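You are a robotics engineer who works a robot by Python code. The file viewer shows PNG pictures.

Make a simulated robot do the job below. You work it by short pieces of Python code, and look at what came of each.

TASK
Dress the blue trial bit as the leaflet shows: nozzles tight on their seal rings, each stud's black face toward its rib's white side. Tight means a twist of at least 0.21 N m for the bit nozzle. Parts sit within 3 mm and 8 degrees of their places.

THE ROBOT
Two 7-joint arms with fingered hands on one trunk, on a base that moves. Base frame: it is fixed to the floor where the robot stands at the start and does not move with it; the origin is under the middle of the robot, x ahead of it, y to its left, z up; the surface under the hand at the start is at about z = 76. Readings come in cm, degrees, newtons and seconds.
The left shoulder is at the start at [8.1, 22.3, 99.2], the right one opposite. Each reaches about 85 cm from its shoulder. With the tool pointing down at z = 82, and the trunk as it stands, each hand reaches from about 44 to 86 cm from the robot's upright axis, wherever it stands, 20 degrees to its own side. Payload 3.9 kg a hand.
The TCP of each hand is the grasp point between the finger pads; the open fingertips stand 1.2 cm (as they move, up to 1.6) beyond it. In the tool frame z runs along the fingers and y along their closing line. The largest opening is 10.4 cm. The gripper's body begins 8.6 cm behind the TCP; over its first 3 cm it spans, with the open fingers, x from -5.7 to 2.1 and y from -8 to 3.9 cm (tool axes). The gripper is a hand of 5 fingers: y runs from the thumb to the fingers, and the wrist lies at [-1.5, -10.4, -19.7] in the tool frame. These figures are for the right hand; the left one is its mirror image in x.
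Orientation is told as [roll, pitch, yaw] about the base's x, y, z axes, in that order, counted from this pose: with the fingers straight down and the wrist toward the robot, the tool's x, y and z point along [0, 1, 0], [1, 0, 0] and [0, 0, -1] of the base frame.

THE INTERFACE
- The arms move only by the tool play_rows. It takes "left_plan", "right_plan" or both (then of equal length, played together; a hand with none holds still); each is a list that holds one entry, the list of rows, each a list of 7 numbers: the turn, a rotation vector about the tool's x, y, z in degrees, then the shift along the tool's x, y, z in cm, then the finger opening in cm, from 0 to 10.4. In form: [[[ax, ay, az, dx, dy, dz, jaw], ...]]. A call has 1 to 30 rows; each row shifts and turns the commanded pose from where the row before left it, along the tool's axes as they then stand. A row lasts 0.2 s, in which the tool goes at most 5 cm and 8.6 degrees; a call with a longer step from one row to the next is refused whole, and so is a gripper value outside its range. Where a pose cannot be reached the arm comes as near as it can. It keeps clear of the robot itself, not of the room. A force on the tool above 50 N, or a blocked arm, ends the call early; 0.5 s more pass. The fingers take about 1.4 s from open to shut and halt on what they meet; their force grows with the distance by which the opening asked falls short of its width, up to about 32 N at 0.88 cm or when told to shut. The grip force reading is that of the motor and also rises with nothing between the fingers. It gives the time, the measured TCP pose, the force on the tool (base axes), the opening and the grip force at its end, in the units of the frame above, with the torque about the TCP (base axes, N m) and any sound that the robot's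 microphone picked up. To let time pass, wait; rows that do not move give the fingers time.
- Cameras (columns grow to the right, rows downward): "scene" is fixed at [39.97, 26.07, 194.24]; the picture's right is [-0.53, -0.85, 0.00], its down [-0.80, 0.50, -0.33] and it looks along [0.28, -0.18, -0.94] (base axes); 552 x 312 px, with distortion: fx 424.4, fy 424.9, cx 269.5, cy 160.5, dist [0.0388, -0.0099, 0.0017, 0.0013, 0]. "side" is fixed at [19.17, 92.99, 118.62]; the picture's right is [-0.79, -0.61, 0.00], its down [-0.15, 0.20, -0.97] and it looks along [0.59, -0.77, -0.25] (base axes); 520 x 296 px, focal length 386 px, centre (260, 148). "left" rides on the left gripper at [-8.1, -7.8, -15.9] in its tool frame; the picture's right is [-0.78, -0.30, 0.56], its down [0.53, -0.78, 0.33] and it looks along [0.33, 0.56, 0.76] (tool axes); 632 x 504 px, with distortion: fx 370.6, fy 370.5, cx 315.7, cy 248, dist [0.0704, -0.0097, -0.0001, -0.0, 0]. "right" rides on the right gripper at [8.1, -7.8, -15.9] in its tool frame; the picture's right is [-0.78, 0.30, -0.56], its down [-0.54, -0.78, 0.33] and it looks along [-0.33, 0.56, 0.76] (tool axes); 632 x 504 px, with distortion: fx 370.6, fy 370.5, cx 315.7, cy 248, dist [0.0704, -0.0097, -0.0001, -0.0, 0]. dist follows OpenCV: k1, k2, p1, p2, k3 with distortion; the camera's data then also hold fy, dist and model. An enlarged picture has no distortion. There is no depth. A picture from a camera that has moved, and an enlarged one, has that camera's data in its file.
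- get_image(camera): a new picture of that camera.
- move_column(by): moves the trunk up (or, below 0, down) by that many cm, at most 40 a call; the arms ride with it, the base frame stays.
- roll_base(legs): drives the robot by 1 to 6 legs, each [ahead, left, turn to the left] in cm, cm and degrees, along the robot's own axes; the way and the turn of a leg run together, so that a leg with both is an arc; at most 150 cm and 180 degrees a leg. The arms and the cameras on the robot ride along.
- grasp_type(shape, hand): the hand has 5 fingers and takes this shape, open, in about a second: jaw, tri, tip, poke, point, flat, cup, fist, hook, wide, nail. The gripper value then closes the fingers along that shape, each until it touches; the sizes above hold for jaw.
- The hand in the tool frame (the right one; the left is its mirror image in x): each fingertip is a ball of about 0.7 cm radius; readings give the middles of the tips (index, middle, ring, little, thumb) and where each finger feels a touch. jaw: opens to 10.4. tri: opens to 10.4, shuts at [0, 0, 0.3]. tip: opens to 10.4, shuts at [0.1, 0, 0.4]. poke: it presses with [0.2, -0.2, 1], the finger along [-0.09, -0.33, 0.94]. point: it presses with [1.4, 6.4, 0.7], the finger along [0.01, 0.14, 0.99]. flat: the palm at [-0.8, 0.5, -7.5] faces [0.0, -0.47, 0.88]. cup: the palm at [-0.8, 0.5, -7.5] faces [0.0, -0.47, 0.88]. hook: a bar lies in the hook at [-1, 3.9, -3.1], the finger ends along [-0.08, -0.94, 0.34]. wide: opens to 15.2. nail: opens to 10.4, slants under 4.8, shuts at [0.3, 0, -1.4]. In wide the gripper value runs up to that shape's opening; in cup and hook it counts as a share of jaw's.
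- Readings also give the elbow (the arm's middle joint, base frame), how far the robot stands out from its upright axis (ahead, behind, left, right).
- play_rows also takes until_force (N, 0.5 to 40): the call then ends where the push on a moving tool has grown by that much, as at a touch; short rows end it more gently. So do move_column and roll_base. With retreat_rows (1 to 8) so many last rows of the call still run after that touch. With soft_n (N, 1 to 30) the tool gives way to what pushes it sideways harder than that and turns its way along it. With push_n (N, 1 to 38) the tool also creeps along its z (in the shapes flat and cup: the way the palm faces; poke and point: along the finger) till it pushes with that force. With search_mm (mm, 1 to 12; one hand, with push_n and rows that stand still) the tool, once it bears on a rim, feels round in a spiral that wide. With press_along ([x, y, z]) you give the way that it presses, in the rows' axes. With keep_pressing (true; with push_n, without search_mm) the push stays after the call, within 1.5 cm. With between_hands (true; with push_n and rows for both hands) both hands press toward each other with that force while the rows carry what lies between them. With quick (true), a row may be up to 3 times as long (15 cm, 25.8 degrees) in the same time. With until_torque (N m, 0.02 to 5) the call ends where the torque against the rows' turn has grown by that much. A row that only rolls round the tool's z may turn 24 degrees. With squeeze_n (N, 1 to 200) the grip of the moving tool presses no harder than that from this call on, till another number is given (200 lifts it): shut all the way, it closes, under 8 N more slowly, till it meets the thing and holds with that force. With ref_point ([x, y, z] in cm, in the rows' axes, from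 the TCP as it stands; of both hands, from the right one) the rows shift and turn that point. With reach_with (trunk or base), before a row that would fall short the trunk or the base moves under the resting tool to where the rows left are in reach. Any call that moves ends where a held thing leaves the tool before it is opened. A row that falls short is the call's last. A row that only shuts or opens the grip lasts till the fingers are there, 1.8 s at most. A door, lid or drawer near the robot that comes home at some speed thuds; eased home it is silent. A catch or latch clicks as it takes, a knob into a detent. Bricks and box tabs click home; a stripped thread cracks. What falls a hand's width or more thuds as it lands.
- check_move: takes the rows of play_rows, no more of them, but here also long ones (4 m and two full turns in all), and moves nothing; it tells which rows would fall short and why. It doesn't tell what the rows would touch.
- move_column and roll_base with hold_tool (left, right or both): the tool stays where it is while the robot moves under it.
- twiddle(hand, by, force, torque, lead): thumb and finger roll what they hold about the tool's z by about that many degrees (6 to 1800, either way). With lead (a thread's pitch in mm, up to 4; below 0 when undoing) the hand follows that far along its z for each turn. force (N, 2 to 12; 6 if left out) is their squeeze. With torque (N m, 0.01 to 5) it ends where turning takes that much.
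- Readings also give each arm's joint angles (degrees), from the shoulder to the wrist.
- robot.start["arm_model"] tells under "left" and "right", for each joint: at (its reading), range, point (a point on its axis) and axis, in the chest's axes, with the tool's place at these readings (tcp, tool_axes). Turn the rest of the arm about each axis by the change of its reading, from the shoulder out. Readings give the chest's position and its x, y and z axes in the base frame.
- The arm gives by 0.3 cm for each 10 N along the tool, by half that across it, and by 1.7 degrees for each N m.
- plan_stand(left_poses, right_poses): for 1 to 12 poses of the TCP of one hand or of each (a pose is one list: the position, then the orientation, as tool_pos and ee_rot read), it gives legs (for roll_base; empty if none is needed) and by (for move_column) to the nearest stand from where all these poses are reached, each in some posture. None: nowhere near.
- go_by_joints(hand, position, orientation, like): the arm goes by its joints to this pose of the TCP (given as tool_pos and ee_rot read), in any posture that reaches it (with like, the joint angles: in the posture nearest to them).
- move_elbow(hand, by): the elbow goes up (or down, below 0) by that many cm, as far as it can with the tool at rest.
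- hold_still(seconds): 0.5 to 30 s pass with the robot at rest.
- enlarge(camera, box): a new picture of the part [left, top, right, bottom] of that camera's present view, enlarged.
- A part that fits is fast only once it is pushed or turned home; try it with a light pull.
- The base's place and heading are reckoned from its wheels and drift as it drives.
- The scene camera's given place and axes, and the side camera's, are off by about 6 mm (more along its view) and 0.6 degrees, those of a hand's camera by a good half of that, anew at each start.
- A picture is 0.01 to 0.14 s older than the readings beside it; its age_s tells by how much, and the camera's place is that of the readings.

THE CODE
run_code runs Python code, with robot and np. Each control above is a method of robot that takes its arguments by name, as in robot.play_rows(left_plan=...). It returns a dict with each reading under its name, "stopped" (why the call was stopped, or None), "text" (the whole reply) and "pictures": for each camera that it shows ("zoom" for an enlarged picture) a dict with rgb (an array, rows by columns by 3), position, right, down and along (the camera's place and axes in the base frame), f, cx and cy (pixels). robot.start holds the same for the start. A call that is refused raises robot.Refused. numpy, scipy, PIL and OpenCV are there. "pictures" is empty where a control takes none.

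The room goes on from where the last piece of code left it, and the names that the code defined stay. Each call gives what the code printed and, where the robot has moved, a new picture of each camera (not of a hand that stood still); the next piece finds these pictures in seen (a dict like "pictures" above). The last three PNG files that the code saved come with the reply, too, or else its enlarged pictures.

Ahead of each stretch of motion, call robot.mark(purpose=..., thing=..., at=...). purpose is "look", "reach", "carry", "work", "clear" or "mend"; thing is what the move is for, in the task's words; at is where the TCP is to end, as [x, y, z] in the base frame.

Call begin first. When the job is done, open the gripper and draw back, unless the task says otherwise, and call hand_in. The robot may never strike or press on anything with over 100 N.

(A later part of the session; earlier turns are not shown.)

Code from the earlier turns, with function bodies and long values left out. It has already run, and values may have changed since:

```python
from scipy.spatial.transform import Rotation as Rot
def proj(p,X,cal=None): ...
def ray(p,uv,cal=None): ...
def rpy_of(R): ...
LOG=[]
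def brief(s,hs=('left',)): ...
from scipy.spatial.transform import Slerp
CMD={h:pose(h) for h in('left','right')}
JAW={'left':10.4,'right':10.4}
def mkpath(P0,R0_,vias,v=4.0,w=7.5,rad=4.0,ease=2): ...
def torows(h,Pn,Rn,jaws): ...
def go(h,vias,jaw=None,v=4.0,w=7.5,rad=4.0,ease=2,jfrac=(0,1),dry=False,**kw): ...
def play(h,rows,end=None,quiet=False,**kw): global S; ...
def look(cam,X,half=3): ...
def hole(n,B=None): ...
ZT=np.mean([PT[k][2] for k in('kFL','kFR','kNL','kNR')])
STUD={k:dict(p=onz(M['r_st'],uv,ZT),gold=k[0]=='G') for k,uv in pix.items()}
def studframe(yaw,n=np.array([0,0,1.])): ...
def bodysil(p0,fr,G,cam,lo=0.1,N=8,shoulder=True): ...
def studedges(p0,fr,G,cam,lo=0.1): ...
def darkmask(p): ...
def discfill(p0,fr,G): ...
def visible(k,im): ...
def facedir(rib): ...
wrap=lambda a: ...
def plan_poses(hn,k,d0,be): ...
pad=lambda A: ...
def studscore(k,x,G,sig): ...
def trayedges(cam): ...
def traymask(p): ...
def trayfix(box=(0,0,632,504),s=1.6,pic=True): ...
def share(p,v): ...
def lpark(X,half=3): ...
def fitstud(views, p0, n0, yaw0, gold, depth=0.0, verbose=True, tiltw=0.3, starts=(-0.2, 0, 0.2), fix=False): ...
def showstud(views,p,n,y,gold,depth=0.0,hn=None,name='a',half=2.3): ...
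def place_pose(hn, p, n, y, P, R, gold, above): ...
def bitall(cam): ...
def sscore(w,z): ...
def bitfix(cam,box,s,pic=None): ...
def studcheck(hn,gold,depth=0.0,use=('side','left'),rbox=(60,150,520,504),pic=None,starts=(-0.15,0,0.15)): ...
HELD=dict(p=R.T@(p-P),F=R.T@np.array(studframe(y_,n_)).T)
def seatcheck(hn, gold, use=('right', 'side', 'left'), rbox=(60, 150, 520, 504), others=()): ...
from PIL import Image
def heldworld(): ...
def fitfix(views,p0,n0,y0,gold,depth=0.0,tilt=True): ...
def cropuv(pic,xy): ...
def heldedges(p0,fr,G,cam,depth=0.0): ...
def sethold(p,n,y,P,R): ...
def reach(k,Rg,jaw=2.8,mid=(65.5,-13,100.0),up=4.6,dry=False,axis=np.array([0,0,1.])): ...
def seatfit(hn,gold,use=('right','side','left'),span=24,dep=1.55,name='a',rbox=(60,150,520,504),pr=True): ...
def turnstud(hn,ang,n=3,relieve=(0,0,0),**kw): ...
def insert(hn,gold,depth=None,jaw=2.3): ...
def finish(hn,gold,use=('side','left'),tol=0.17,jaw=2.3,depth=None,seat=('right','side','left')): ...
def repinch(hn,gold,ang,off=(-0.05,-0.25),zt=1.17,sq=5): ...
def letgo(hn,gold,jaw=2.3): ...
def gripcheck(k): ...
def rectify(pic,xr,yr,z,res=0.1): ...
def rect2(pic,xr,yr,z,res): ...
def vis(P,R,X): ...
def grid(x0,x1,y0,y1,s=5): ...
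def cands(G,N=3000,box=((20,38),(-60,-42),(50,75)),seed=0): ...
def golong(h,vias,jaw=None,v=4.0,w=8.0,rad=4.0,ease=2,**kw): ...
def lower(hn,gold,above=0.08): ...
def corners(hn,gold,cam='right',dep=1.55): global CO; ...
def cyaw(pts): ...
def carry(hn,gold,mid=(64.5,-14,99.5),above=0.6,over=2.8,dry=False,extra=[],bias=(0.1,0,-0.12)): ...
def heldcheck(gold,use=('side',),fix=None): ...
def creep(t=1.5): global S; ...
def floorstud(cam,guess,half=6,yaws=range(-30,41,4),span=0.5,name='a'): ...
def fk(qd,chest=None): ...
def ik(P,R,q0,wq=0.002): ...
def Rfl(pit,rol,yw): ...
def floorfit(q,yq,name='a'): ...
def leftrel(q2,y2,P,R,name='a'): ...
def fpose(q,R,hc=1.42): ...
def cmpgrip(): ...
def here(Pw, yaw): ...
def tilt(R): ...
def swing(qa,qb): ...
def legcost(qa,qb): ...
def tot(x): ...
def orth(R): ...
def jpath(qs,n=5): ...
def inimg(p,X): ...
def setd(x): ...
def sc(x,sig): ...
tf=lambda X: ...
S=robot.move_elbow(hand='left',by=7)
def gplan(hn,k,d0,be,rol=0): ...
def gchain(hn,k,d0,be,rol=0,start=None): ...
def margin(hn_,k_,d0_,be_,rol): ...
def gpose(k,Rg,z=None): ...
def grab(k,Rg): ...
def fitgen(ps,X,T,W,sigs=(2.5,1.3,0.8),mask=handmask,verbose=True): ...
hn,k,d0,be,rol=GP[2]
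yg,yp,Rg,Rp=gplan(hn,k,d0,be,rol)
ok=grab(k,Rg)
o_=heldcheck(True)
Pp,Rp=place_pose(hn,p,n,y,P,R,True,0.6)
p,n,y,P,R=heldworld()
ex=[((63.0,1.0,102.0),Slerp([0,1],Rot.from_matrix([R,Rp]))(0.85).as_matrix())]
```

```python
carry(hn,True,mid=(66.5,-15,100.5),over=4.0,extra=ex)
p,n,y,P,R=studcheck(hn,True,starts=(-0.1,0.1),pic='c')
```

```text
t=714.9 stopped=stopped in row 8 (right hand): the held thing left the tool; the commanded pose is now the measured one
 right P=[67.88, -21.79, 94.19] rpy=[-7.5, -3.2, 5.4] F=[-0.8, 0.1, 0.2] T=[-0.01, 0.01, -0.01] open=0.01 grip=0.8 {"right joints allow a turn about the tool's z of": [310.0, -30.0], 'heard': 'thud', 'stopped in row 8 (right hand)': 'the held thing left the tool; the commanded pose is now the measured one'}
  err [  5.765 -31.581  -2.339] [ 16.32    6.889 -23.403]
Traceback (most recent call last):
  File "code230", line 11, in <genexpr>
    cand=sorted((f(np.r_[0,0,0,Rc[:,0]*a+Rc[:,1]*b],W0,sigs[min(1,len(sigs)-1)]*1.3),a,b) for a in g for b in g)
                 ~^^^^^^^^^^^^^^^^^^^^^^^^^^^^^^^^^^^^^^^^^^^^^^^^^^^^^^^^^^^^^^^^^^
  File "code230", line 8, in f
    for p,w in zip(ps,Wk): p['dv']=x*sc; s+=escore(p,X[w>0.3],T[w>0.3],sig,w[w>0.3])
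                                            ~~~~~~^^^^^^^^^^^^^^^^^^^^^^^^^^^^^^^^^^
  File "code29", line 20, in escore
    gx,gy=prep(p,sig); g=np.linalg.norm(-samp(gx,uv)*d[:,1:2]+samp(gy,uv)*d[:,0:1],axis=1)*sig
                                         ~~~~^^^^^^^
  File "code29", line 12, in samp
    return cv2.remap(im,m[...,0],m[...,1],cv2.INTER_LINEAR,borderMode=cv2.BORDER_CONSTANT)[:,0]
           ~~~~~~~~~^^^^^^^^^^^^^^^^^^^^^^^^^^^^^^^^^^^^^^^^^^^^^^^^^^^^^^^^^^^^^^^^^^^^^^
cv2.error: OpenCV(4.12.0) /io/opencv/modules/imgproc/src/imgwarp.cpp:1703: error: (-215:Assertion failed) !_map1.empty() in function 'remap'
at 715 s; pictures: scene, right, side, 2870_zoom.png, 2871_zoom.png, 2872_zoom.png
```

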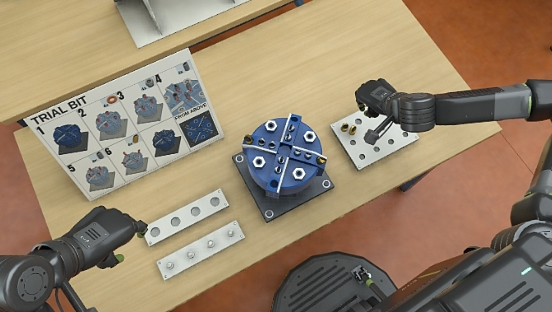

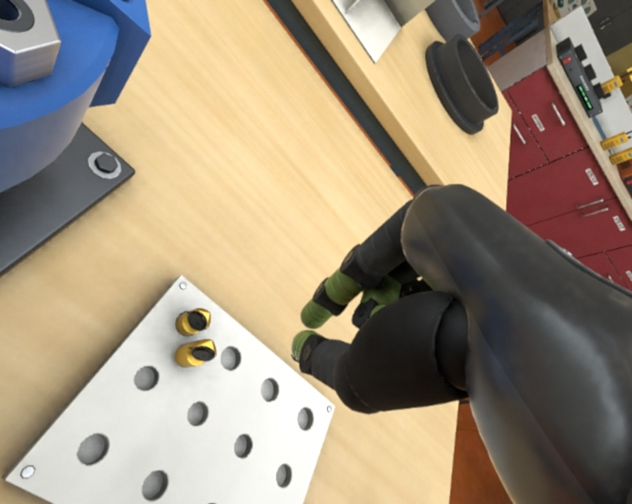

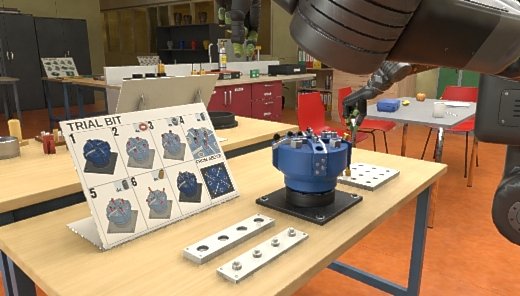

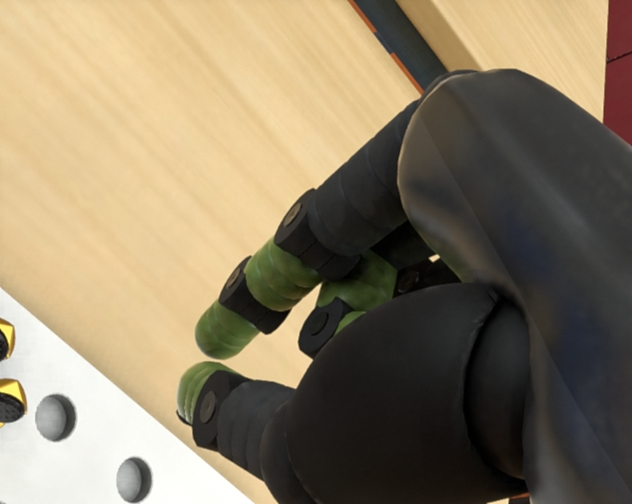

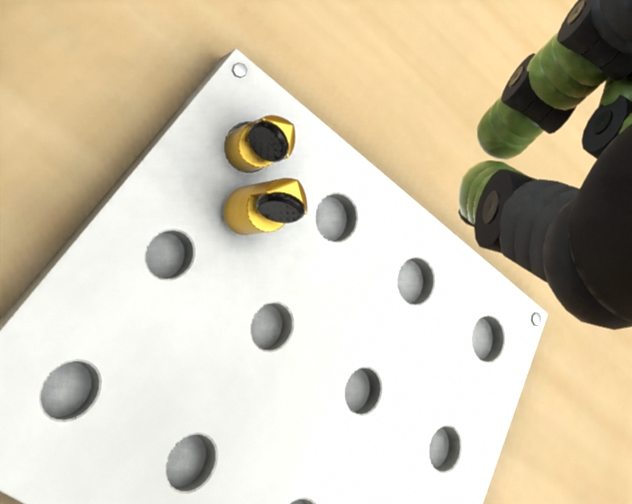

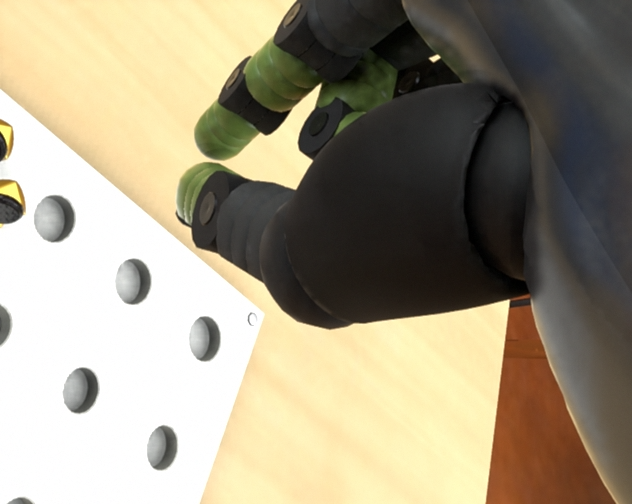

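```python
for h,rows,kw,s in LOG:
    if h=='right' and s['clock']>300 and s['right_grip_force']>2 and s['right_shape']=='tip':
        t=s.get('right_touch'); ft=s['right_fingertips']
        print(s['clock'],'z',s['right_tool_pos'][2],'o',s['right_opening'],'g',s['right_grip_force'],kw.get('squeeze_n'),'I',ft[0],'T',ft[4],'| touch',t and (t[0],t[4]))
```

```text
430.6 z 78.87 o 1.02 g 7.8 8 I [0.1, 1.11, 0.43] T [-0.03, -1.42, 0.34] | touch ([0.22, 0.87, 0.61], [0.1, -0.95, 0.31])
432.1 z 81.47 o 1.0 g 7.9 None I [0.1, 1.11, 0.43] T [0.08, -1.54, 0.34] | touch ([0.11, 0.73, 0.37], [0.12, -0.95, 0.28])
436.3 z 97.62 o 0.81 g 8.5 None I [0.16, 1.1, 0.53] T [-0.05, -1.44, 0.24] | touch ([0.12, 0.71, 0.4], [0.13, -0.84, 0.38])
437.1 z 97.01 o 0.74 g 8.6 None I [0.16, 1.1, 0.53] T [-0.05, -1.44, 0.24] | touch ([0.08, 0.7, 0.39], [0.18, -0.88, 0.34])
439.3 z 96.18 o 0.75 g 7.5 None I [0.12, 1.14, 0.35] T [0.0, -1.51, 0.26] | touch ([0.19, 0.85, 0.77], [0.21, -0.9, 0.33])
448.6 z 78.92 o 0.97 g 8.2 8 I [0.06, 1.18, 0.48] T [-0.02, -1.34, 0.26] | touch ([0.11, 0.79, 0.32], [0.11, -0.83, 0.35])
452.8 z 97.4 o 0.98 g 7.5 None I [0.06, 1.18, 0.48] T [-0.02, -1.34, 0.26] | touch ([0.24, 0.7, 0.41], [0.09, -0.77, 0.31])
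453.6 z 96.92 o 0.98 g 7.9 None I [0.06, 1.18, 0.48] T [-0.02, -1.34, 0.26] | touch ([0.18, 0.81, 0.43], [0.13, -0.84, 0.25])
454.8 z 96.41 o 0.98 g 7.8 None I [0.06, 1.18, 0.48] T [-0.02, -1.34, 0.26] | touch ([0.05, 0.77, 0.39], [0.03, -0.66, 0.29])
464.4 z 78.88 o 1.08 g 7.6 8 I [0.03, 1.23, 0.4] T [0.03, -1.35, 0.31] | touch ([0.16, 0.88, 0.52], [-0.07, -0.74, 0.25])
468.9 z 97.59 o 1.12 g 8.0 None I [0.03, 1.23, 0.4] T [0.03, -1.35, 0.31] | touch ([0.24, 0.8, 0.37], [0.03, -0.76, 0.22])
470.6 z 96.95 o 1.13 g 8.3 None I [0.03, 1.23, 0.4] T [0.03, -1.35, 0.31] | touch ([0.23, 0.64, 0.45], [0.2, -0.8, 0.25])
471.7 z 96.36 o 1.13 g 7.3 None I [0.13, 1.15, 0.36] T [0.03, -1.35, 0.31] | touch ([0.3, 0.66, 0.35], [0.02, -0.72, 0.37])
474.9 z 96.23 o 0.75 g 2.7 3 I [0.08, 1.07, 0.36] T [-0.09, -1.3, 0.24] | touch ([0.25, 0.55, 0.53], [-0.01, -0.78, 0.5])
475.9 z 96.27 o 0.73 g 3.2 None I [0.08, 1.07, 0.36] T [0.0, -1.37, 0.39] | touch ([0.16, 0.57, 0.47], [-0.19, -0.66, 0.5])
476.9 z 96.31 o 0.48 g 6.3 6 I [0.16, 1.05, 0.47] T [0.01, -1.12, 0.38] | touch ([0.07, 0.4, 0.52], [0.0, -0.73, 0.41])
486.6 z 78.89 o 0.87 g 8.1 8 I [0.06, 1.09, 0.4] T [0.03, -1.46, 0.29] | touch ([0.13, 0.85, 0.59], [0.13, -1.0, 0.29])
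492.2 z 97.89 o 0.95 g 8.4 None I [0.05, 0.95, 0.4] T [0.05, -1.52, 0.27] | touch ([0.2, 0.54, 0.39], [0.32, -0.89, 0.36])
493.3 z 96.88 o 0.94 g 7.8 None I [0.05, 0.95, 0.4] T [0.05, -1.52, 0.27] | touch ([0.25, 0.52, 0.46], [0.14, -0.9, 0.29])
495.4 z 96.45 o 0.79 g 8.1 None I [0.05, 0.95, 0.4] T [0.14, -1.39, 0.3] | touch ([0.16, 0.53, 0.46], [0.2, -0.8, 0.21])
504.7 z 78.91 o 0.89 g 7.5 8 I [0.1, 1.14, 0.36] T [-0.06, -1.5, 0.31] | touch ([0.04, 0.56, 0.5], [0.16, -1.04, 0.28])
509.4 z 97.62 o 0.75 g 8.0 None I [0.16, 1.07, 0.5] T [-0.06, -1.5, 0.31] | touch ([0.18, 0.57, 0.48], [0.22, -0.87, 0.36])
510.3 z 97.25 o 0.75 g 8.1 None I [0.16, 1.07, 0.5] T [-0.06, -1.5, 0.31] | touch ([0.2, 0.55, 0.45], [0.16, -0.93, 0.29])
512.3 z 96.15 o 0.73 g 8.3 None I [0.16, 1.07, 0.5] T [-0.02, -1.33, 0.25] | touch ([0.09, 0.69, 0.52], [0.15, -0.88, 0.31])
515.7 z 96.23 o 0.36 g 5.3 5 I [0.1, 0.96, 0.51] T [-0.1, -1.2, 0.3] | touch ([0.12, 0.6, 0.6], [-0.06, -0.76, 0.48])
516.6 z 96.23 o 0.35 g 4.9 None I [0.1, 0.96, 0.51] T [-0.12, -1.23, 0.32] | touch ([0.11, 0.48, 0.52], [-0.01, -0.66, 0.5])
517.5 z 96.14 o 0.12 g 5.7 6 I [0.07, 0.9, 0.47] T [-0.11, -1.31, 0.4] | touch ([0.1, 0.44, 0.45], [0.09, -0.71, 0.49])
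527.0 z 78.78 o 1.2 g 8.2 8 I [0.04, 1.18, 0.44] T [-0.05, -1.27, 0.24] | touch ([0.06, 0.81, 0.38], [-0.04, -0.81, 0.33])
530.0 z 78.86 o 1.07 g 3.1 8 I [0.12, 1.18, 0.45] T [-0.05, -1.38, 0.35] | touch ([0.18, 0.73, 0.36], [0.07, -0.78, 0.26])
530.8 z 78.89 o 0.91 g 3.3 8 I [0.12, 1.26, 0.47] T [-0.05, -1.38, 0.35] | touch ([0.21, 0.82, 0.42], [0.11, -0.85, 0.31])
565.2 z 78.99 o 0.8 g 7.9 8 I [0.06, 1.18, 0.45] T [0.0, -1.32, 0.25] | touch ([0.17, 0.93, 0.8], [0.03, -0.81, 0.29])
570.0 z 97.33 o 1.01 g 8.2 None I [0.15, 1.08, 0.4] T [0.0, -1.3, 0.26] | touch ([0.04, 0.71, 0.39], [0.02, -0.8, 0.15])
571.0 z 96.95 o 0.88 g 7.9 None I [0.15, 1.08, 0.4] T [0.16, -1.38, 0.3] | touch ([0.19, 0.55, 0.44], [0.22, -0.96, 0.3])
572.6 z 96.26 o 0.89 g 8.3 None I [0.15, 1.08, 0.4] T [0.16, -1.38, 0.3] | touch ([0.25, 0.72, 0.34], [0.3, -1.02, 0.42])
582.0 z 78.88 o 1.06 g 3.7 8 I [0.09, 1.02, 0.39] T [-0.03, -1.63, 0.33] | touch ([0.18, 0.5, 0.33], [0.19, -1.01, 0.32])
585.0 z 78.84 o 0.64 g 8.2 8 I [0.12, 0.91, 0.53] T [0.05, -1.66, 0.34] | touch ([0.23, 0.82, 0.81], [0.18, -1.03, 0.31])
586.4 z 80.36 o 0.84 g 8.2 None I [0.19, 1.02, 0.43] T [0.04, -1.56, 0.35] | touch ([0.29, 0.6, 0.44], [0.15, -1.0, 0.28])
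592.8 z 97.45 o 0.85 g 8.2 None I [0.18, 1.01, 0.51] T [0.17, -1.52, 0.21] | touch ([0.3, 0.49, 0.37], [0.39, -1.05, 0.31])
594.5 z 97.17 o 0.85 g 7.8 None I [0.24, 0.89, 0.42] T [0.18, -1.51, 0.26] | touch ([0.34, 0.51, 0.39], [0.26, -0.87, 0.31])
596.0 z 96.17 o 0.85 g 7.7 None I [0.19, 0.95, 0.51] T [0.1, -1.42, 0.3] | touch ([0.21, 0.64, 0.48], [0.24, -0.88, 0.36])
627.7 z 2.13 o 1.01 g 7.5 8 I [0.15, 1.19, 0.37] T [-0.05, -1.35, 0.28] | touch ([0.1, 0.67, 0.36], [0.15, -0.79, 0.27])
628.9 z 4.24 o 1.01 g 7.4 None I [0.15, 1.19, 0.37] T [-0.05, -1.35, 0.28] | touch ([0.12, 0.73, 0.46], [0.11, -0.75, 0.3])
634.9 z 37.91 o 1.06 g 8.3 None I [0.15, 1.19, 0.37] T [0.09, -1.26, 0.32] | touch ([0.23, 0.71, 0.37], [0.26, -0.76, 0.35])
644.3 z 81.08 o 1.09 g 7.4 None I [0.15, 1.19, 0.37] T [0.13, -1.31, 0.17] | touch ([0.11, 0.84, 0.34], [0.14, -0.73, 0.26])
649.4 z 103.84 o 1.09 g 7.6 None I [0.15, 1.19, 0.37] T [0.03, -1.27, 0.21] | touch ([0.09, 0.76, 0.42], [0.15, -0.72, 0.28])
658.2 z 97.92 o 1.06 g 8.5 None I [0.06, 1.11, 0.42] T [0.13, -1.36, 0.2] | touch ([0.21, 0.79, 0.36], [0.23, -0.75, 0.2])
659.3 z 97.03 o 1.06 g 8.0 None I [0.06, 1.11, 0.42] T [0.13, -1.36, 0.2] | touch ([0.15, 0.73, 0.37], [0.18, -0.83, 0.21])
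660.8 z 96.31 o 1.06 g 8.2 None I [0.06, 1.11, 0.42] T [0.01, -1.24, 0.37] | touch ([0.14, 0.63, 0.36], [0.18, -0.81, 0.34])
671.1 z 78.99 o 1.4 g 3.7 8 I [0.09, 1.28, 0.33] T [0.07, -1.7, 0.34] | touch ([-0.03, 0.81, 0.43], [-0.12, -1.1, 0.23])
672.1 z 78.99 o 1.4 g 3.7 9 I [0.09, 1.28, 0.33] T [0.07, -1.7, 0.34] | touch ([0.04, 0.83, 0.43], [-0.09, -1.09, 0.3])
675.1 z 78.97 o 1.7 g 8.0 8 I [0.1, 1.31, 0.43] T [0.06, -1.7, 0.26] | touch ([0.1, 0.89, 0.41], [-0.02, -1.04, 0.31])
676.5 z 81.25 o 1.64 g 7.9 None I [-0.11, 1.37, 0.43] T [0.06, -1.7, 0.26] | touch ([0.0, 0.93, 0.42], [-0.04, -1.01, 0.28])
681.2 z 96.73 o 1.64 g 8.1 None I [-0.11, 1.37, 0.43] T [0.02, -1.53, 0.32] | touch ([0.13, 0.84, 0.34], [-0.05, -1.0, 0.3])
682.1 z 96.2 o 1.64 g 8.0 None I [-0.11, 1.37, 0.43] T [0.02, -1.53, 0.32] | touch ([0.16, 0.91, 0.4], [-0.12, -0.97, 0.32])
683.9 z 95.28 o 1.63 g 8.3 None I [-0.11, 1.37, 0.43] T [0.02, -1.53, 0.32] | touch ([0.09, 0.96, 0.36], [-0.06, -0.98, 0.28])
692.9 z 78.79 o 1.5 g 7.8 8 I [0.0, 1.3, 0.39] T [0.01, -1.49, 0.28] | touch ([-0.06, 0.89, 0.35], [0.04, -1.05, 0.28])
694.3 z 81.05 o 1.49 g 8.0 None I [0.0, 1.3, 0.39] T [0.01, -1.49, 0.28] | touch ([-0.01, 0.9, 0.33], [0.0, -1.04, 0.29])
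698.4 z 96.55 o 1.49 g 8.0 None I [0.0, 1.3, 0.39] T [0.01, -1.49, 0.28] | touch ([0.0, 0.89, 0.33], [-0.02, -1.01, 0.34])
699.2 z 96.04 o 1.49 g 7.7 None I [0.0, 1.3, 0.39] T [0.01, -1.49, 0.28] | touch ([-0.01, 0.92, 0.28], [0.08, -0.91, 0.3])
701.2 z 95.4 o 1.46 g 8.1 None I [0.1, 1.27, 0.44] T [0.01, -1.49, 0.28] | touch ([0.16, 0.91, 0.29], [-0.03, -0.95, 0.32])
711.6 z 78.81 o 1.47 g 8.1 8 I [0.19, 1.26, 0.29] T [0.01, -1.67, 0.25] | touch ([-0.05, 0.81, 0.27], [-0.02, -1.1, 0.34])
713.0 z 81.04 o 1.35 g 7.9 None I [0.07, 1.22, 0.37] T [0.01, -1.67, 0.25] | touch ([0.12, 0.78, 0.32], [0.0, -1.04, 0.26])
at 715 s; pictures: none, as the robot has not moved
```

```python
P,R,v=trayfix(box=(0,250,360,504),s=2.5)
# base centre from the raw picture
t,d=ray(v,proj(v,np.r_[68.5,-22.5,ZT])); 
pic=robot.get_image(camera='right')
print(proj(v,np.array([[68.5,-22.5,ZT],[68,-22.5,ZT],[68,-23,ZT]])))
```

```text
view corr rot [-0.035 -0.039 -0.051] shift [-0.053  0.107  0.093] n [467] scores [-1622, -1625, -1624]
tool [ 67.734 -21.453  94.088] [-7.312 -3.241  5.46 ]
[[454.62  273.267]
 [446.463 286.829]
 [458.542 294.826]]
at 715 s; pictures: c.png
```

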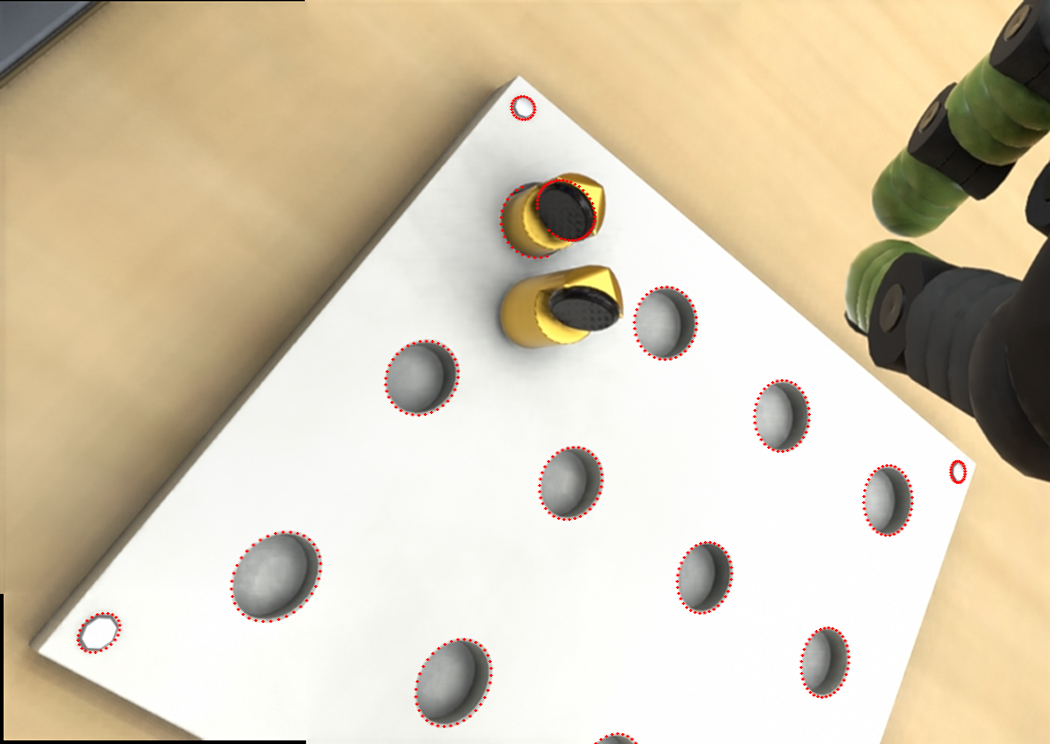

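```python
t,d=ray(v,np.array([536,312])/1.2); p0=t+d*(ZT-t[2])/d[2]; print(p0)
p0=p0+[0,0,0.8]
views=[(share(look('right',p0+[0,0,0.7],2.6),v),1),(look('side',p0+[0,0,0.7]),0.5)]
p,n,y=fitstud(views,p0,np.array([0,0,1.]),182,True,0,starts=(-0.1,0,0.1),tiltw=3); showstud(views,p,n,y,True,0,None,half=3)
print(p,n,y,p[2]-ZT)
```

```text
[ 68.71  -22.027  77.633]
   [ 68.636 -22.005  78.453] [ 0.008 -0.058  0.998] 186.4 -1176.7
   [ 68.626 -21.996  78.485] [ 0.007 -0.057  0.998] 186.4 -1179.1
   [ 68.638 -22.007  78.449] [ 0.007 -0.057  0.998] 186.2 -1175.8
[ 68.626 -21.996  78.485] [ 0.007 -0.057  0.998] 186.4018194080822 0.8513393605962989
at 715 s; pictures: a.png
```

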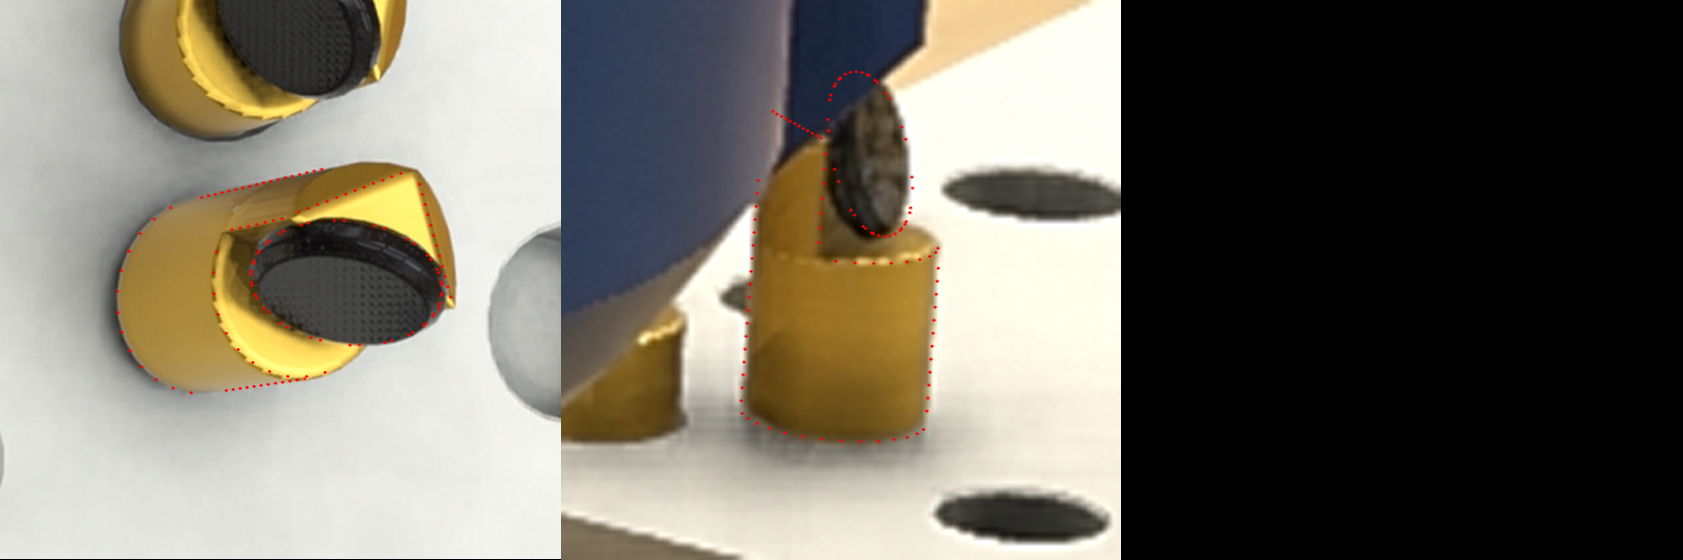

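```python
FG=(p.copy(),n.copy(),y)
OLD_G2=dict(STUD['G2'])
STUD['F2']={'p':np.r_[(p+n*0.55)[:2],ZT+0.8],'gold':True,'yaw':y,'gone':True,'held':True}
for be in (20,25,30,35):
    yg,yp,Rg,Rp=gplan(hn,'F2',180,be,0)
    Pg=STUD['F2']['p']-Rg@np.array([-0.17,0.02,0.85])
    it=Pg+Rg@np.array([0.05,2.15,0.4]); print(be,yg,rpy_of(Rp),Pg,'index to G0',np.linalg.norm(it[:2]-STUD['G0']['p'][:2]).round(2))
    Pp=hole(hn)[0]+hole(hn)[1]*1.1
    go('right',[(Pg+[0,0,5],Rg),(Pg,Rg),(Pg+[0,0,6],Rg),((65,-12,101),Slerp([0,1],Rot.from_matrix([Rg,Rp]))(0.55).as_matrix()),(Pp+hole(hn)[1]*5,Rp),(Pp,Rp)],rad=0.5,dry=True)
del STUD['F2']
```

```text
20 -13.59818059191781 [-23.086  -8.122  23.584] [ 68.65  -21.857  79.283] index to G0 1.67
20 rows; every row is in reach
25 -18.59818059191781 [-22.348 -10.054  18.914] [ 68.665 -21.86   79.283] index to G0 1.85
20 rows; every row is in reach
30 -23.59818059191781 [-21.446 -11.92   14.188] [ 68.679 -21.864  79.283] index to G0 2.03
21 rows; every row is in reach
35 -28.59818059191781 [-20.384 -13.706   9.398] [ 68.693 -21.869  79.283] index to G0 2.21
21 rows; every row is in reach
at 715 s; pictures: scene, side
```

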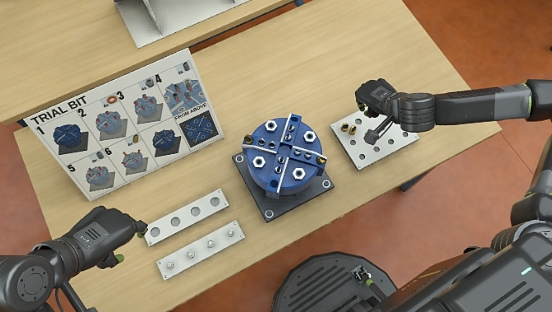

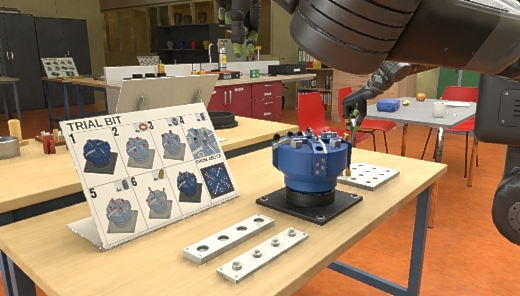

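```python
p,n,y=FG
STUD['F2']={'p':np.r_[(p+n*0.55)[:2],ZT+0.8],'gold':True,'yaw':y,'gone':True,'held':True}
yg,yp,Rg,Rp=gplan(hn,'F2',180,32,7); pF=STUD.pop('F2')['p']
Pg=pF+[0,0,0.55]-Rg@np.array([-0.15,0.02,0.30])
print(Pg,rpy_of(Rg),rpy_of(Rp),'cam',Pg+Rg@np.array([8.1,-7.8,-15.9]))
Pp=hole(hn)[0]+hole(hn)[1]*1.1
rows=torows('right',*mkpath(*CMD['right'],[(Pg+[0,0,5],Rg),(Pg,Rg),(Pg+[0,0,6],Rg),((65,-12,101),Slerp([0,1],Rot.from_matrix([Rg,Rp]))(0.55).as_matrix()),(Pp+hole(hn)[1]*5,Rp),(Pp,Rp)],4,7.5,0.5,2),np.ones(40)*3)[0]
r=robot.check_move(right_plan=[rows[:30]])['text'].split('\n')[0]; print(len(rows),r)
if 'every row' in r:
    robot.mark(purpose='mend',thing='gold stud',at=[float(x) for x in Pg])
    go('right',[(Pg+[0,0,7],Rg),(Pg+[0,0,3.6],Rg)],jaw=3.0,v=2.2,rad=2.0,ease=2,jfrac=(0,0.6),squeeze_n=200)
    P,R,v=trayfix(); print('to correct',Pg+[0,0,3.6]-P)
    p0=FG[0]
    views=[(share(look('right',p0+[0,0,0.7],2.6),v),1),(look('side',p0+[0,0,0.7]),0.5)]
    p,n,y=fitstud(views,p0,FG[1],FG[2],True,0,starts=(0,),tiltw=1); showstud(views,p,n,y,True,0,None,half=3)
```

```text
[ 68.66  -21.917  79.299] [  7.      0.    -25.598] [-14.041 -12.645  12.28 ] cam [ 64.262 -13.044  96.068]
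21 every row is in reach
t=717.2 stopped=None
 right P=[68.82, -22.16, 82.99] rpy=[6.9, 0.0, -25.5] F=[0.9, -0.6, -0.2] T=[0.0, 0.03, -0.03] open=2.88 grip=0.1 {"right joints allow a turn about the tool's z of": [300.0, -60.0]}
  err [ 0.16  -0.243  0.091] [-0.09   0.043  0.098]
view corr rot [ 0.011  0.007 -0.009] shift [0.101 0.021 0.012] n [275] scores [-965, -966, -967]
tool [ 68.88  -22.022  83.011] [  7.065   0.056 -25.602]
to correct [-0.22   0.105 -0.111]
   [ 68.622 -21.928  78.469] [ 0.018 -0.048  0.999] 187.2 -1042.2
at 717 s; pictures: scene, right, side, c.png, a.png
```

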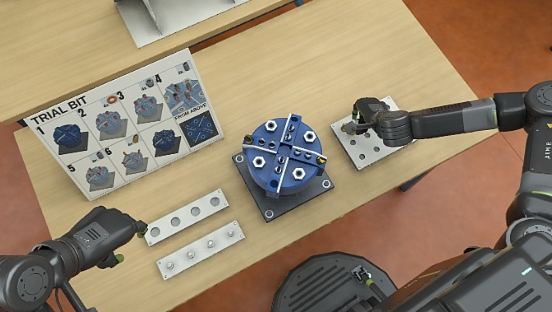

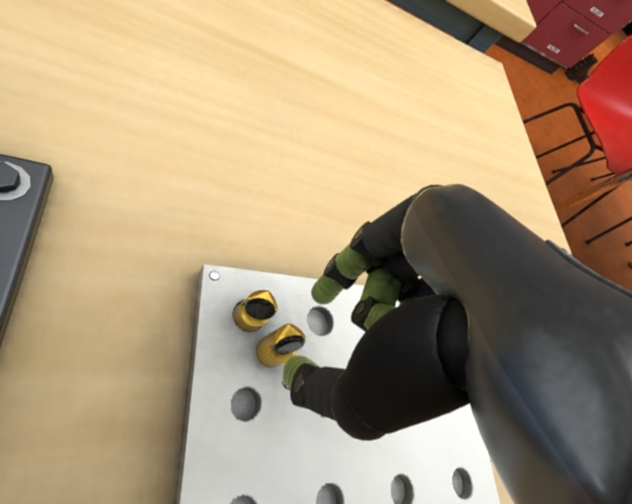

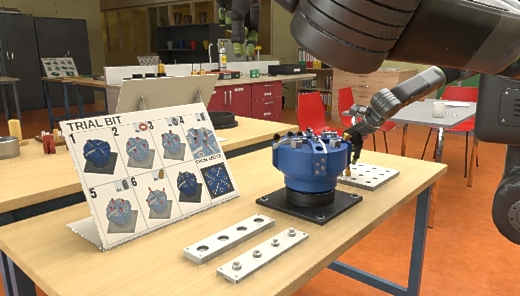

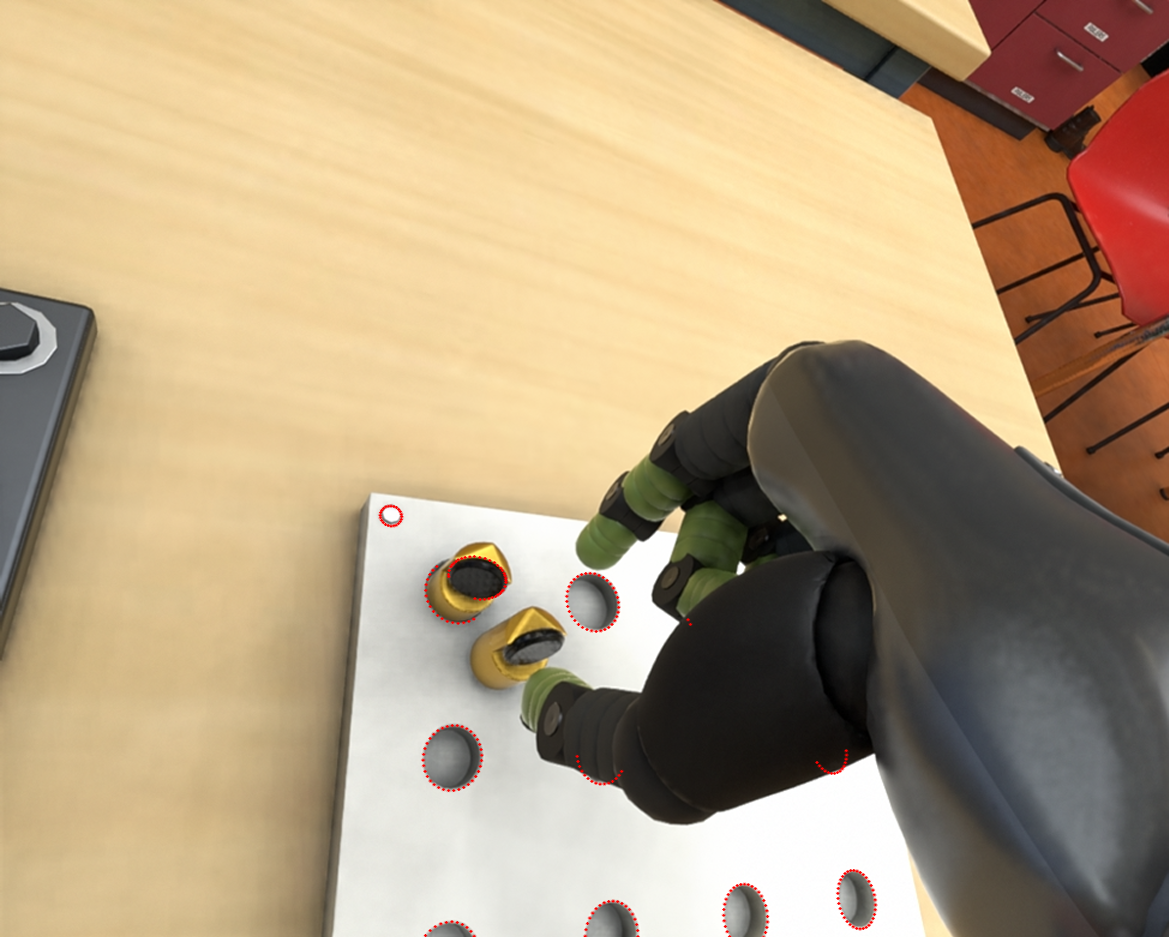

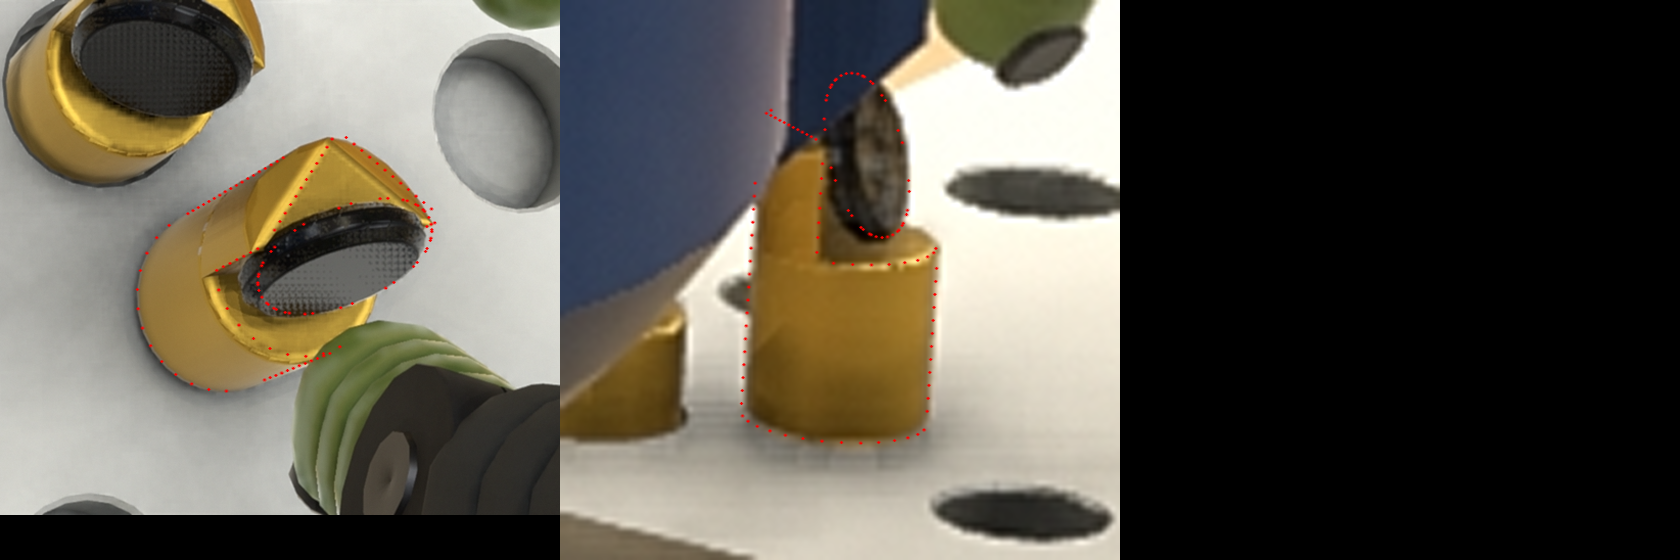

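```python
pF=np.array([68.63,-21.99,ZT+0.8]); Pg=pF+[0,0,0.55]-Rg@np.array([-0.15,0.02,0.30])
go('right',[(Pg+[0,0,2.6],Rg),(Pg+[0,0,0.08],Rg)],v=1.2,rad=0.3,ease=1,until_force=3)
P,R,v=trayfix(pic=False); print('last step',Pg-P, 'in tool',R.T@(pF-P))
p0=pF
views=[(share(look('right',p0+[0,0,0.7],2.6),v),1),(look('side',p0+[0,0,0.7]),0.5)]
p,n,y=fitstud(views,p0,FG[1],FG[2],True,0,starts=(0,),tiltw=1); showstud(views,p,n,y,True,0,None,half=3); print('stud in tool',R.T@(p+n*0.55-P))
```

```text
t=719.0 stopped=None
 right P=[68.54, -22.14, 79.36] rpy=[6.9, -0.1, -25.5] F=[0.3, 0.6, 1.2] T=[-0.01, 0.01, 0.0] open=2.88 grip=0.0 {"right joints allow a turn about the tool's z of": [300.0, -80.0]}
  err [-0.12  -0.26  -0.019] [-0.133 -0.047  0.098]
view corr rot [-0.06   0.062  0.063] shift [ 0.031  0.094 -0.048] n [202] scores [-628, -634, -634]
tool [ 68.649 -21.966  79.354] [  6.941   0.079 -25.504]
last step [ 0.012  0.086 -0.055] in tool [-0.141 -0.005  0.911]
   [ 68.604 -21.944  78.426] [ 0.023 -0.037  0.999] 186.7 -1026.4
stud in tool [-0.059 -0.029  0.375]
at 719 s; pictures: scene, right, side, a.png
```

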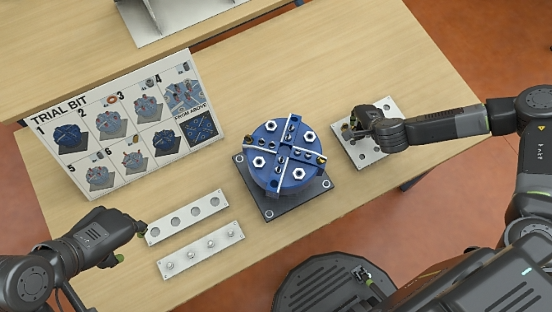

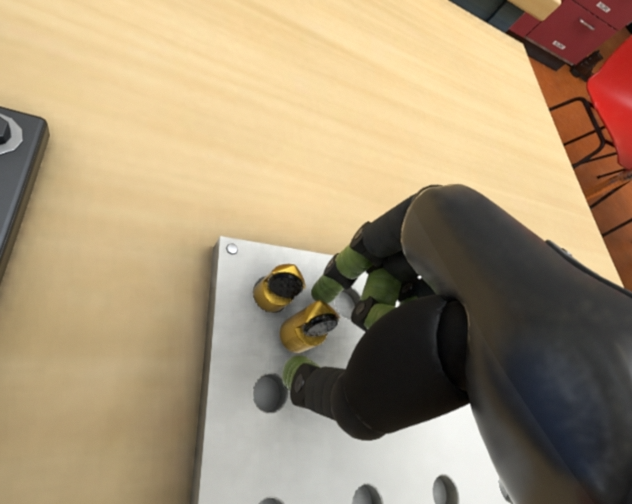

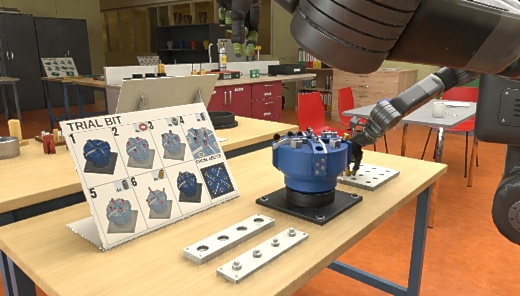

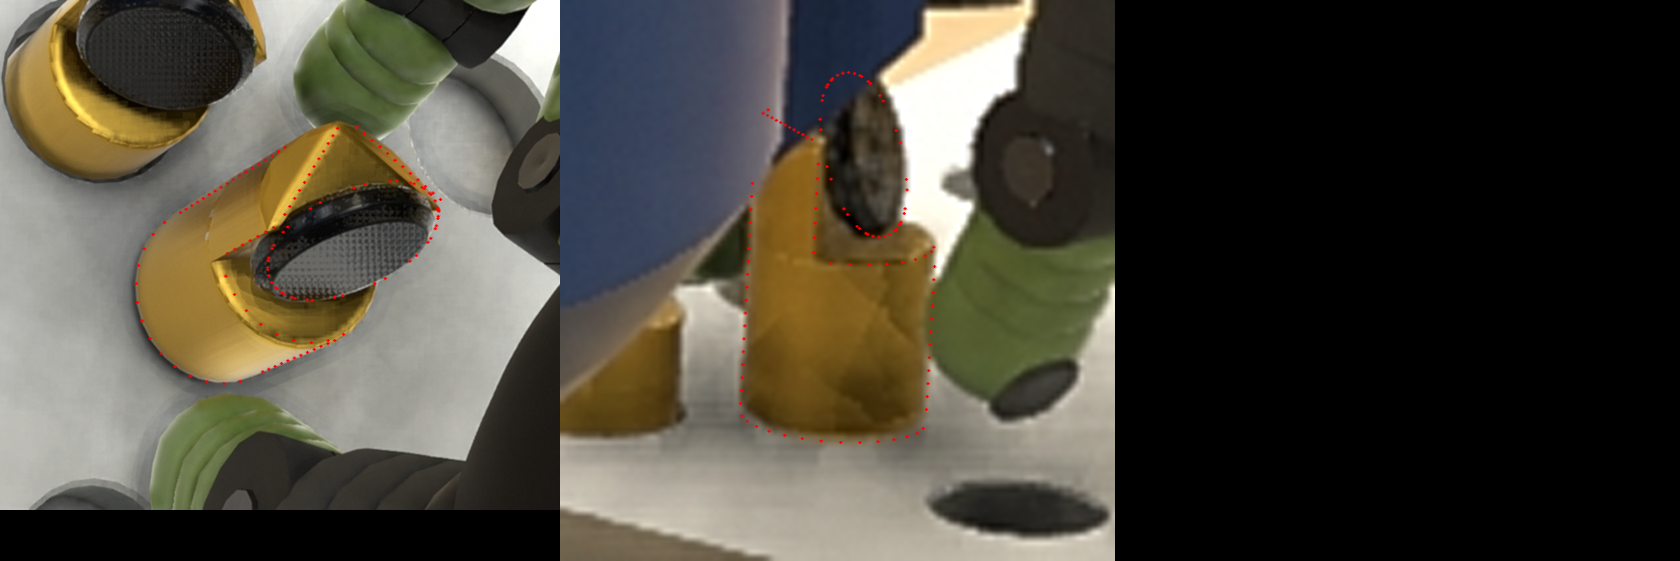

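```python
P,R=CMD['right']
play('right',[[0,0,0,0.08,-0.02,0.06,JAW['right']]]+[[0]*7]*3,squeeze_n=8)
print(S['right_fingertips'],S.get('right_touch'))
HELD['p']=R.T@(p-P)-[0.08,-0.02,0.06]; HELD['F']=R.T@np.array(studframe(y,n)).T
o_=heldcheck(True)
ZB=[265,290,355,362]; Z0=robot.enlarge(camera='right',box=ZB)['pictures']['zoom']['rgb']
```

```text
t=720.7 stopped=None
 right P=[68.76, -22.11, 79.23] rpy=[6.8, 0.1, -25.7] F=[0.2, 0.3, -0.3] T=[0.01, -0.03, -0.02] open=1.34 grip=8.3 {"right joints allow a turn about the tool's z of": [300.0, -80.0]}
[[0.07, 1.26, 0.31], [-0.83, -0.36, -5.21], [-2.5, -0.73, -6.1], [-3.61, -0.73, -6.64], [-0.06, -1.51, 0.26]] [[0.05, 0.73, 0.38], None, None, None, [-0.03, -1.12, 0.32]]
view corr rot [-0.045  0.064  0.127] shift [0.034 0.107 0.06 ] n [209] scores [-625, -626, -628]
tool [ 68.612 -21.863  79.176] [  6.96    0.063 -25.547]
   [ 68.618 -21.948  78.438] [ 0.001 -0.026  1.   ] -171.7 -1163.2
   [ 68.627 -21.97   78.438] [-0.001 -0.019  1.   ] -171.2 -1156.8
in tool [-0.163  0.043  0.723] [ 0.098  0.01  -0.995] tips [0.07, 1.26, 0.31] [-0.06, -1.51, 0.26]
at 721 s; pictures: scene, right, side, a.png
```

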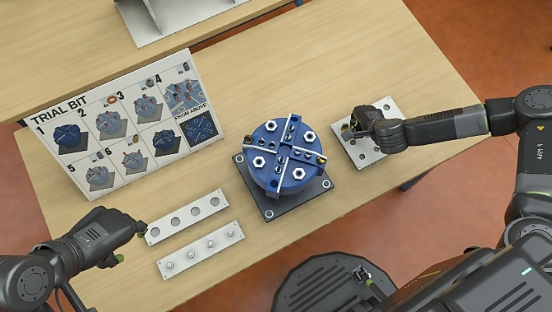

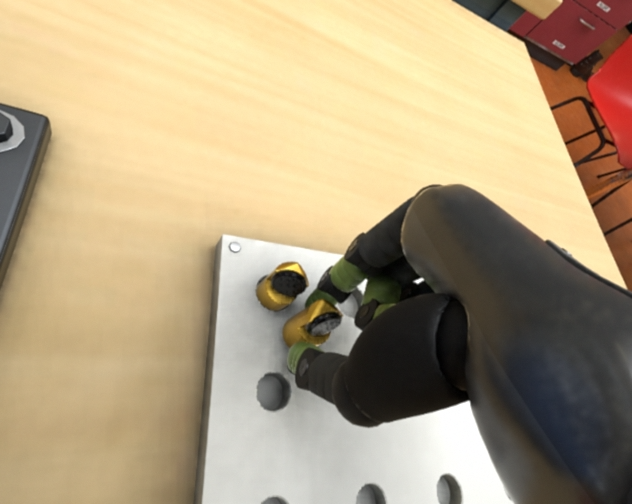

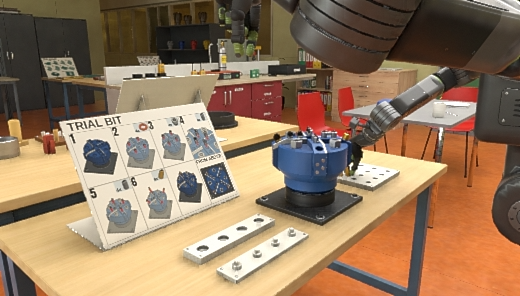

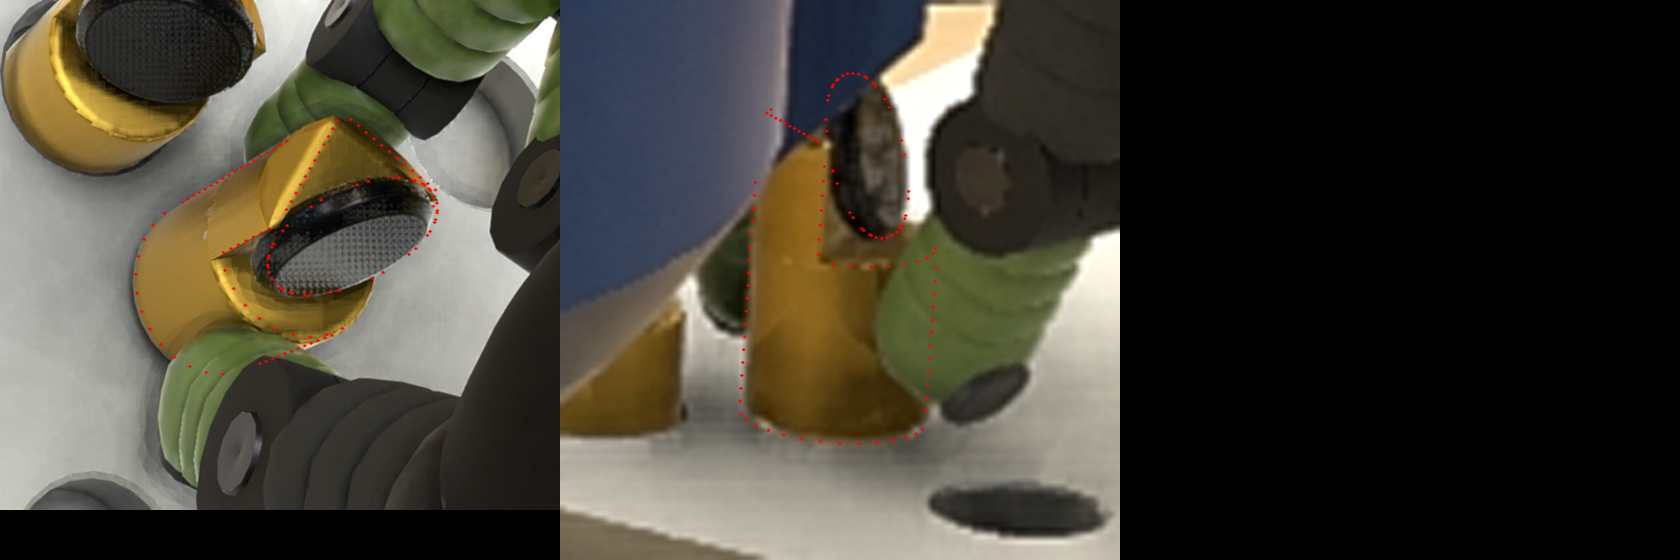

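```python
sethold(*o_)
P,R=CMD['right']
robot.mark(purpose='carry',thing='gold stud',at=[float(x) for x in hole(hn)[0]+hole(hn)[1]*1.1])
go('right',[(P+[0,0,1.0],R)],v=0.5,ease=0)
print(S['right_fingertips'],S.get('right_touch'))
Z1=robot.enlarge(camera='right',box=ZB)['pictures']['zoom']['rgb']
S=robot.hold_still(seconds=1.5); brief(S,('right',)); print(S['right_fingertips'],S.get('right_touch'))
Z2=robot.enlarge(camera='right',box=ZB)['pictures']['zoom']['rgb']
df=lambda a,b: np.clip(128+2*(a.astype(int)-b),0,255).astype(np.uint8)
Image.fromarray(np.vstack([np.hstack([Z0,Z2]),np.hstack([df(Z0,Z1),df(Z1,Z2)])])).save('b.png')
o_=heldcheck(True)
```

```text
t=721.7 stopped=None
 right P=[68.56, -21.85, 80.27] rpy=[6.8, 0.1, -25.7] F=[0.1, 0.3, -1.7] T=[0.02, -0.01, 0.0] open=1.42 grip=8.4 {"right joints allow a turn about the tool's z of": [300.0, -70.0]}
  err [-0.052  0.013  0.094] [-0.128  0.103 -0.153]
[[0.07, 1.26, 0.31], [-0.74, -0.19, -5.87], [-2.51, -0.48, -6.53], [-3.67, -0.58, -7.07], [-0.06, -1.51, 0.26]] [[0.12, 0.78, 0.39], None, None, None, [-0.06, -0.99, 0.31]]
t=723.2 stopped=None
 right P=[68.57, -21.85, 80.27] rpy=[6.8, 0.1, -25.7] F=[-0.2, 0.5, -1.2] T=[0.03, 0.0, 0.04] open=1.42 grip=7.9 
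[[0.07, 1.26, 0.31], [-0.74, -0.19, -5.87], [-2.51, -0.48, -6.53], [-3.67, -0.58, -7.07], [-0.06, -1.51, 0.26]] [[0.11, 0.8, 0.37], None, None, None, [-0.05, -0.94, 0.33]]
view corr rot [-0.131  0.114 -0.027] shift [ 0.13   0.148 -0.095] n [252] scores [-784, -782, -780]
tool [ 68.596 -21.775  80.232] [  6.905   0.025 -25.569]
   [ 68.594 -21.806  79.494] [ 0.019 -0.031  0.999] -171.1 -1158.9
   [ 68.608 -21.827  79.499] [ 0.012 -0.022  1.   ] -171.1 -1159.6
in tool [-0.13   0.033  0.723] [ 0.105  0.02  -0.994] tips [0.07, 1.26, 0.31] [-0.06, -1.51, 0.26]
at 723 s; pictures: scene, right, side, b.png, a.png
```

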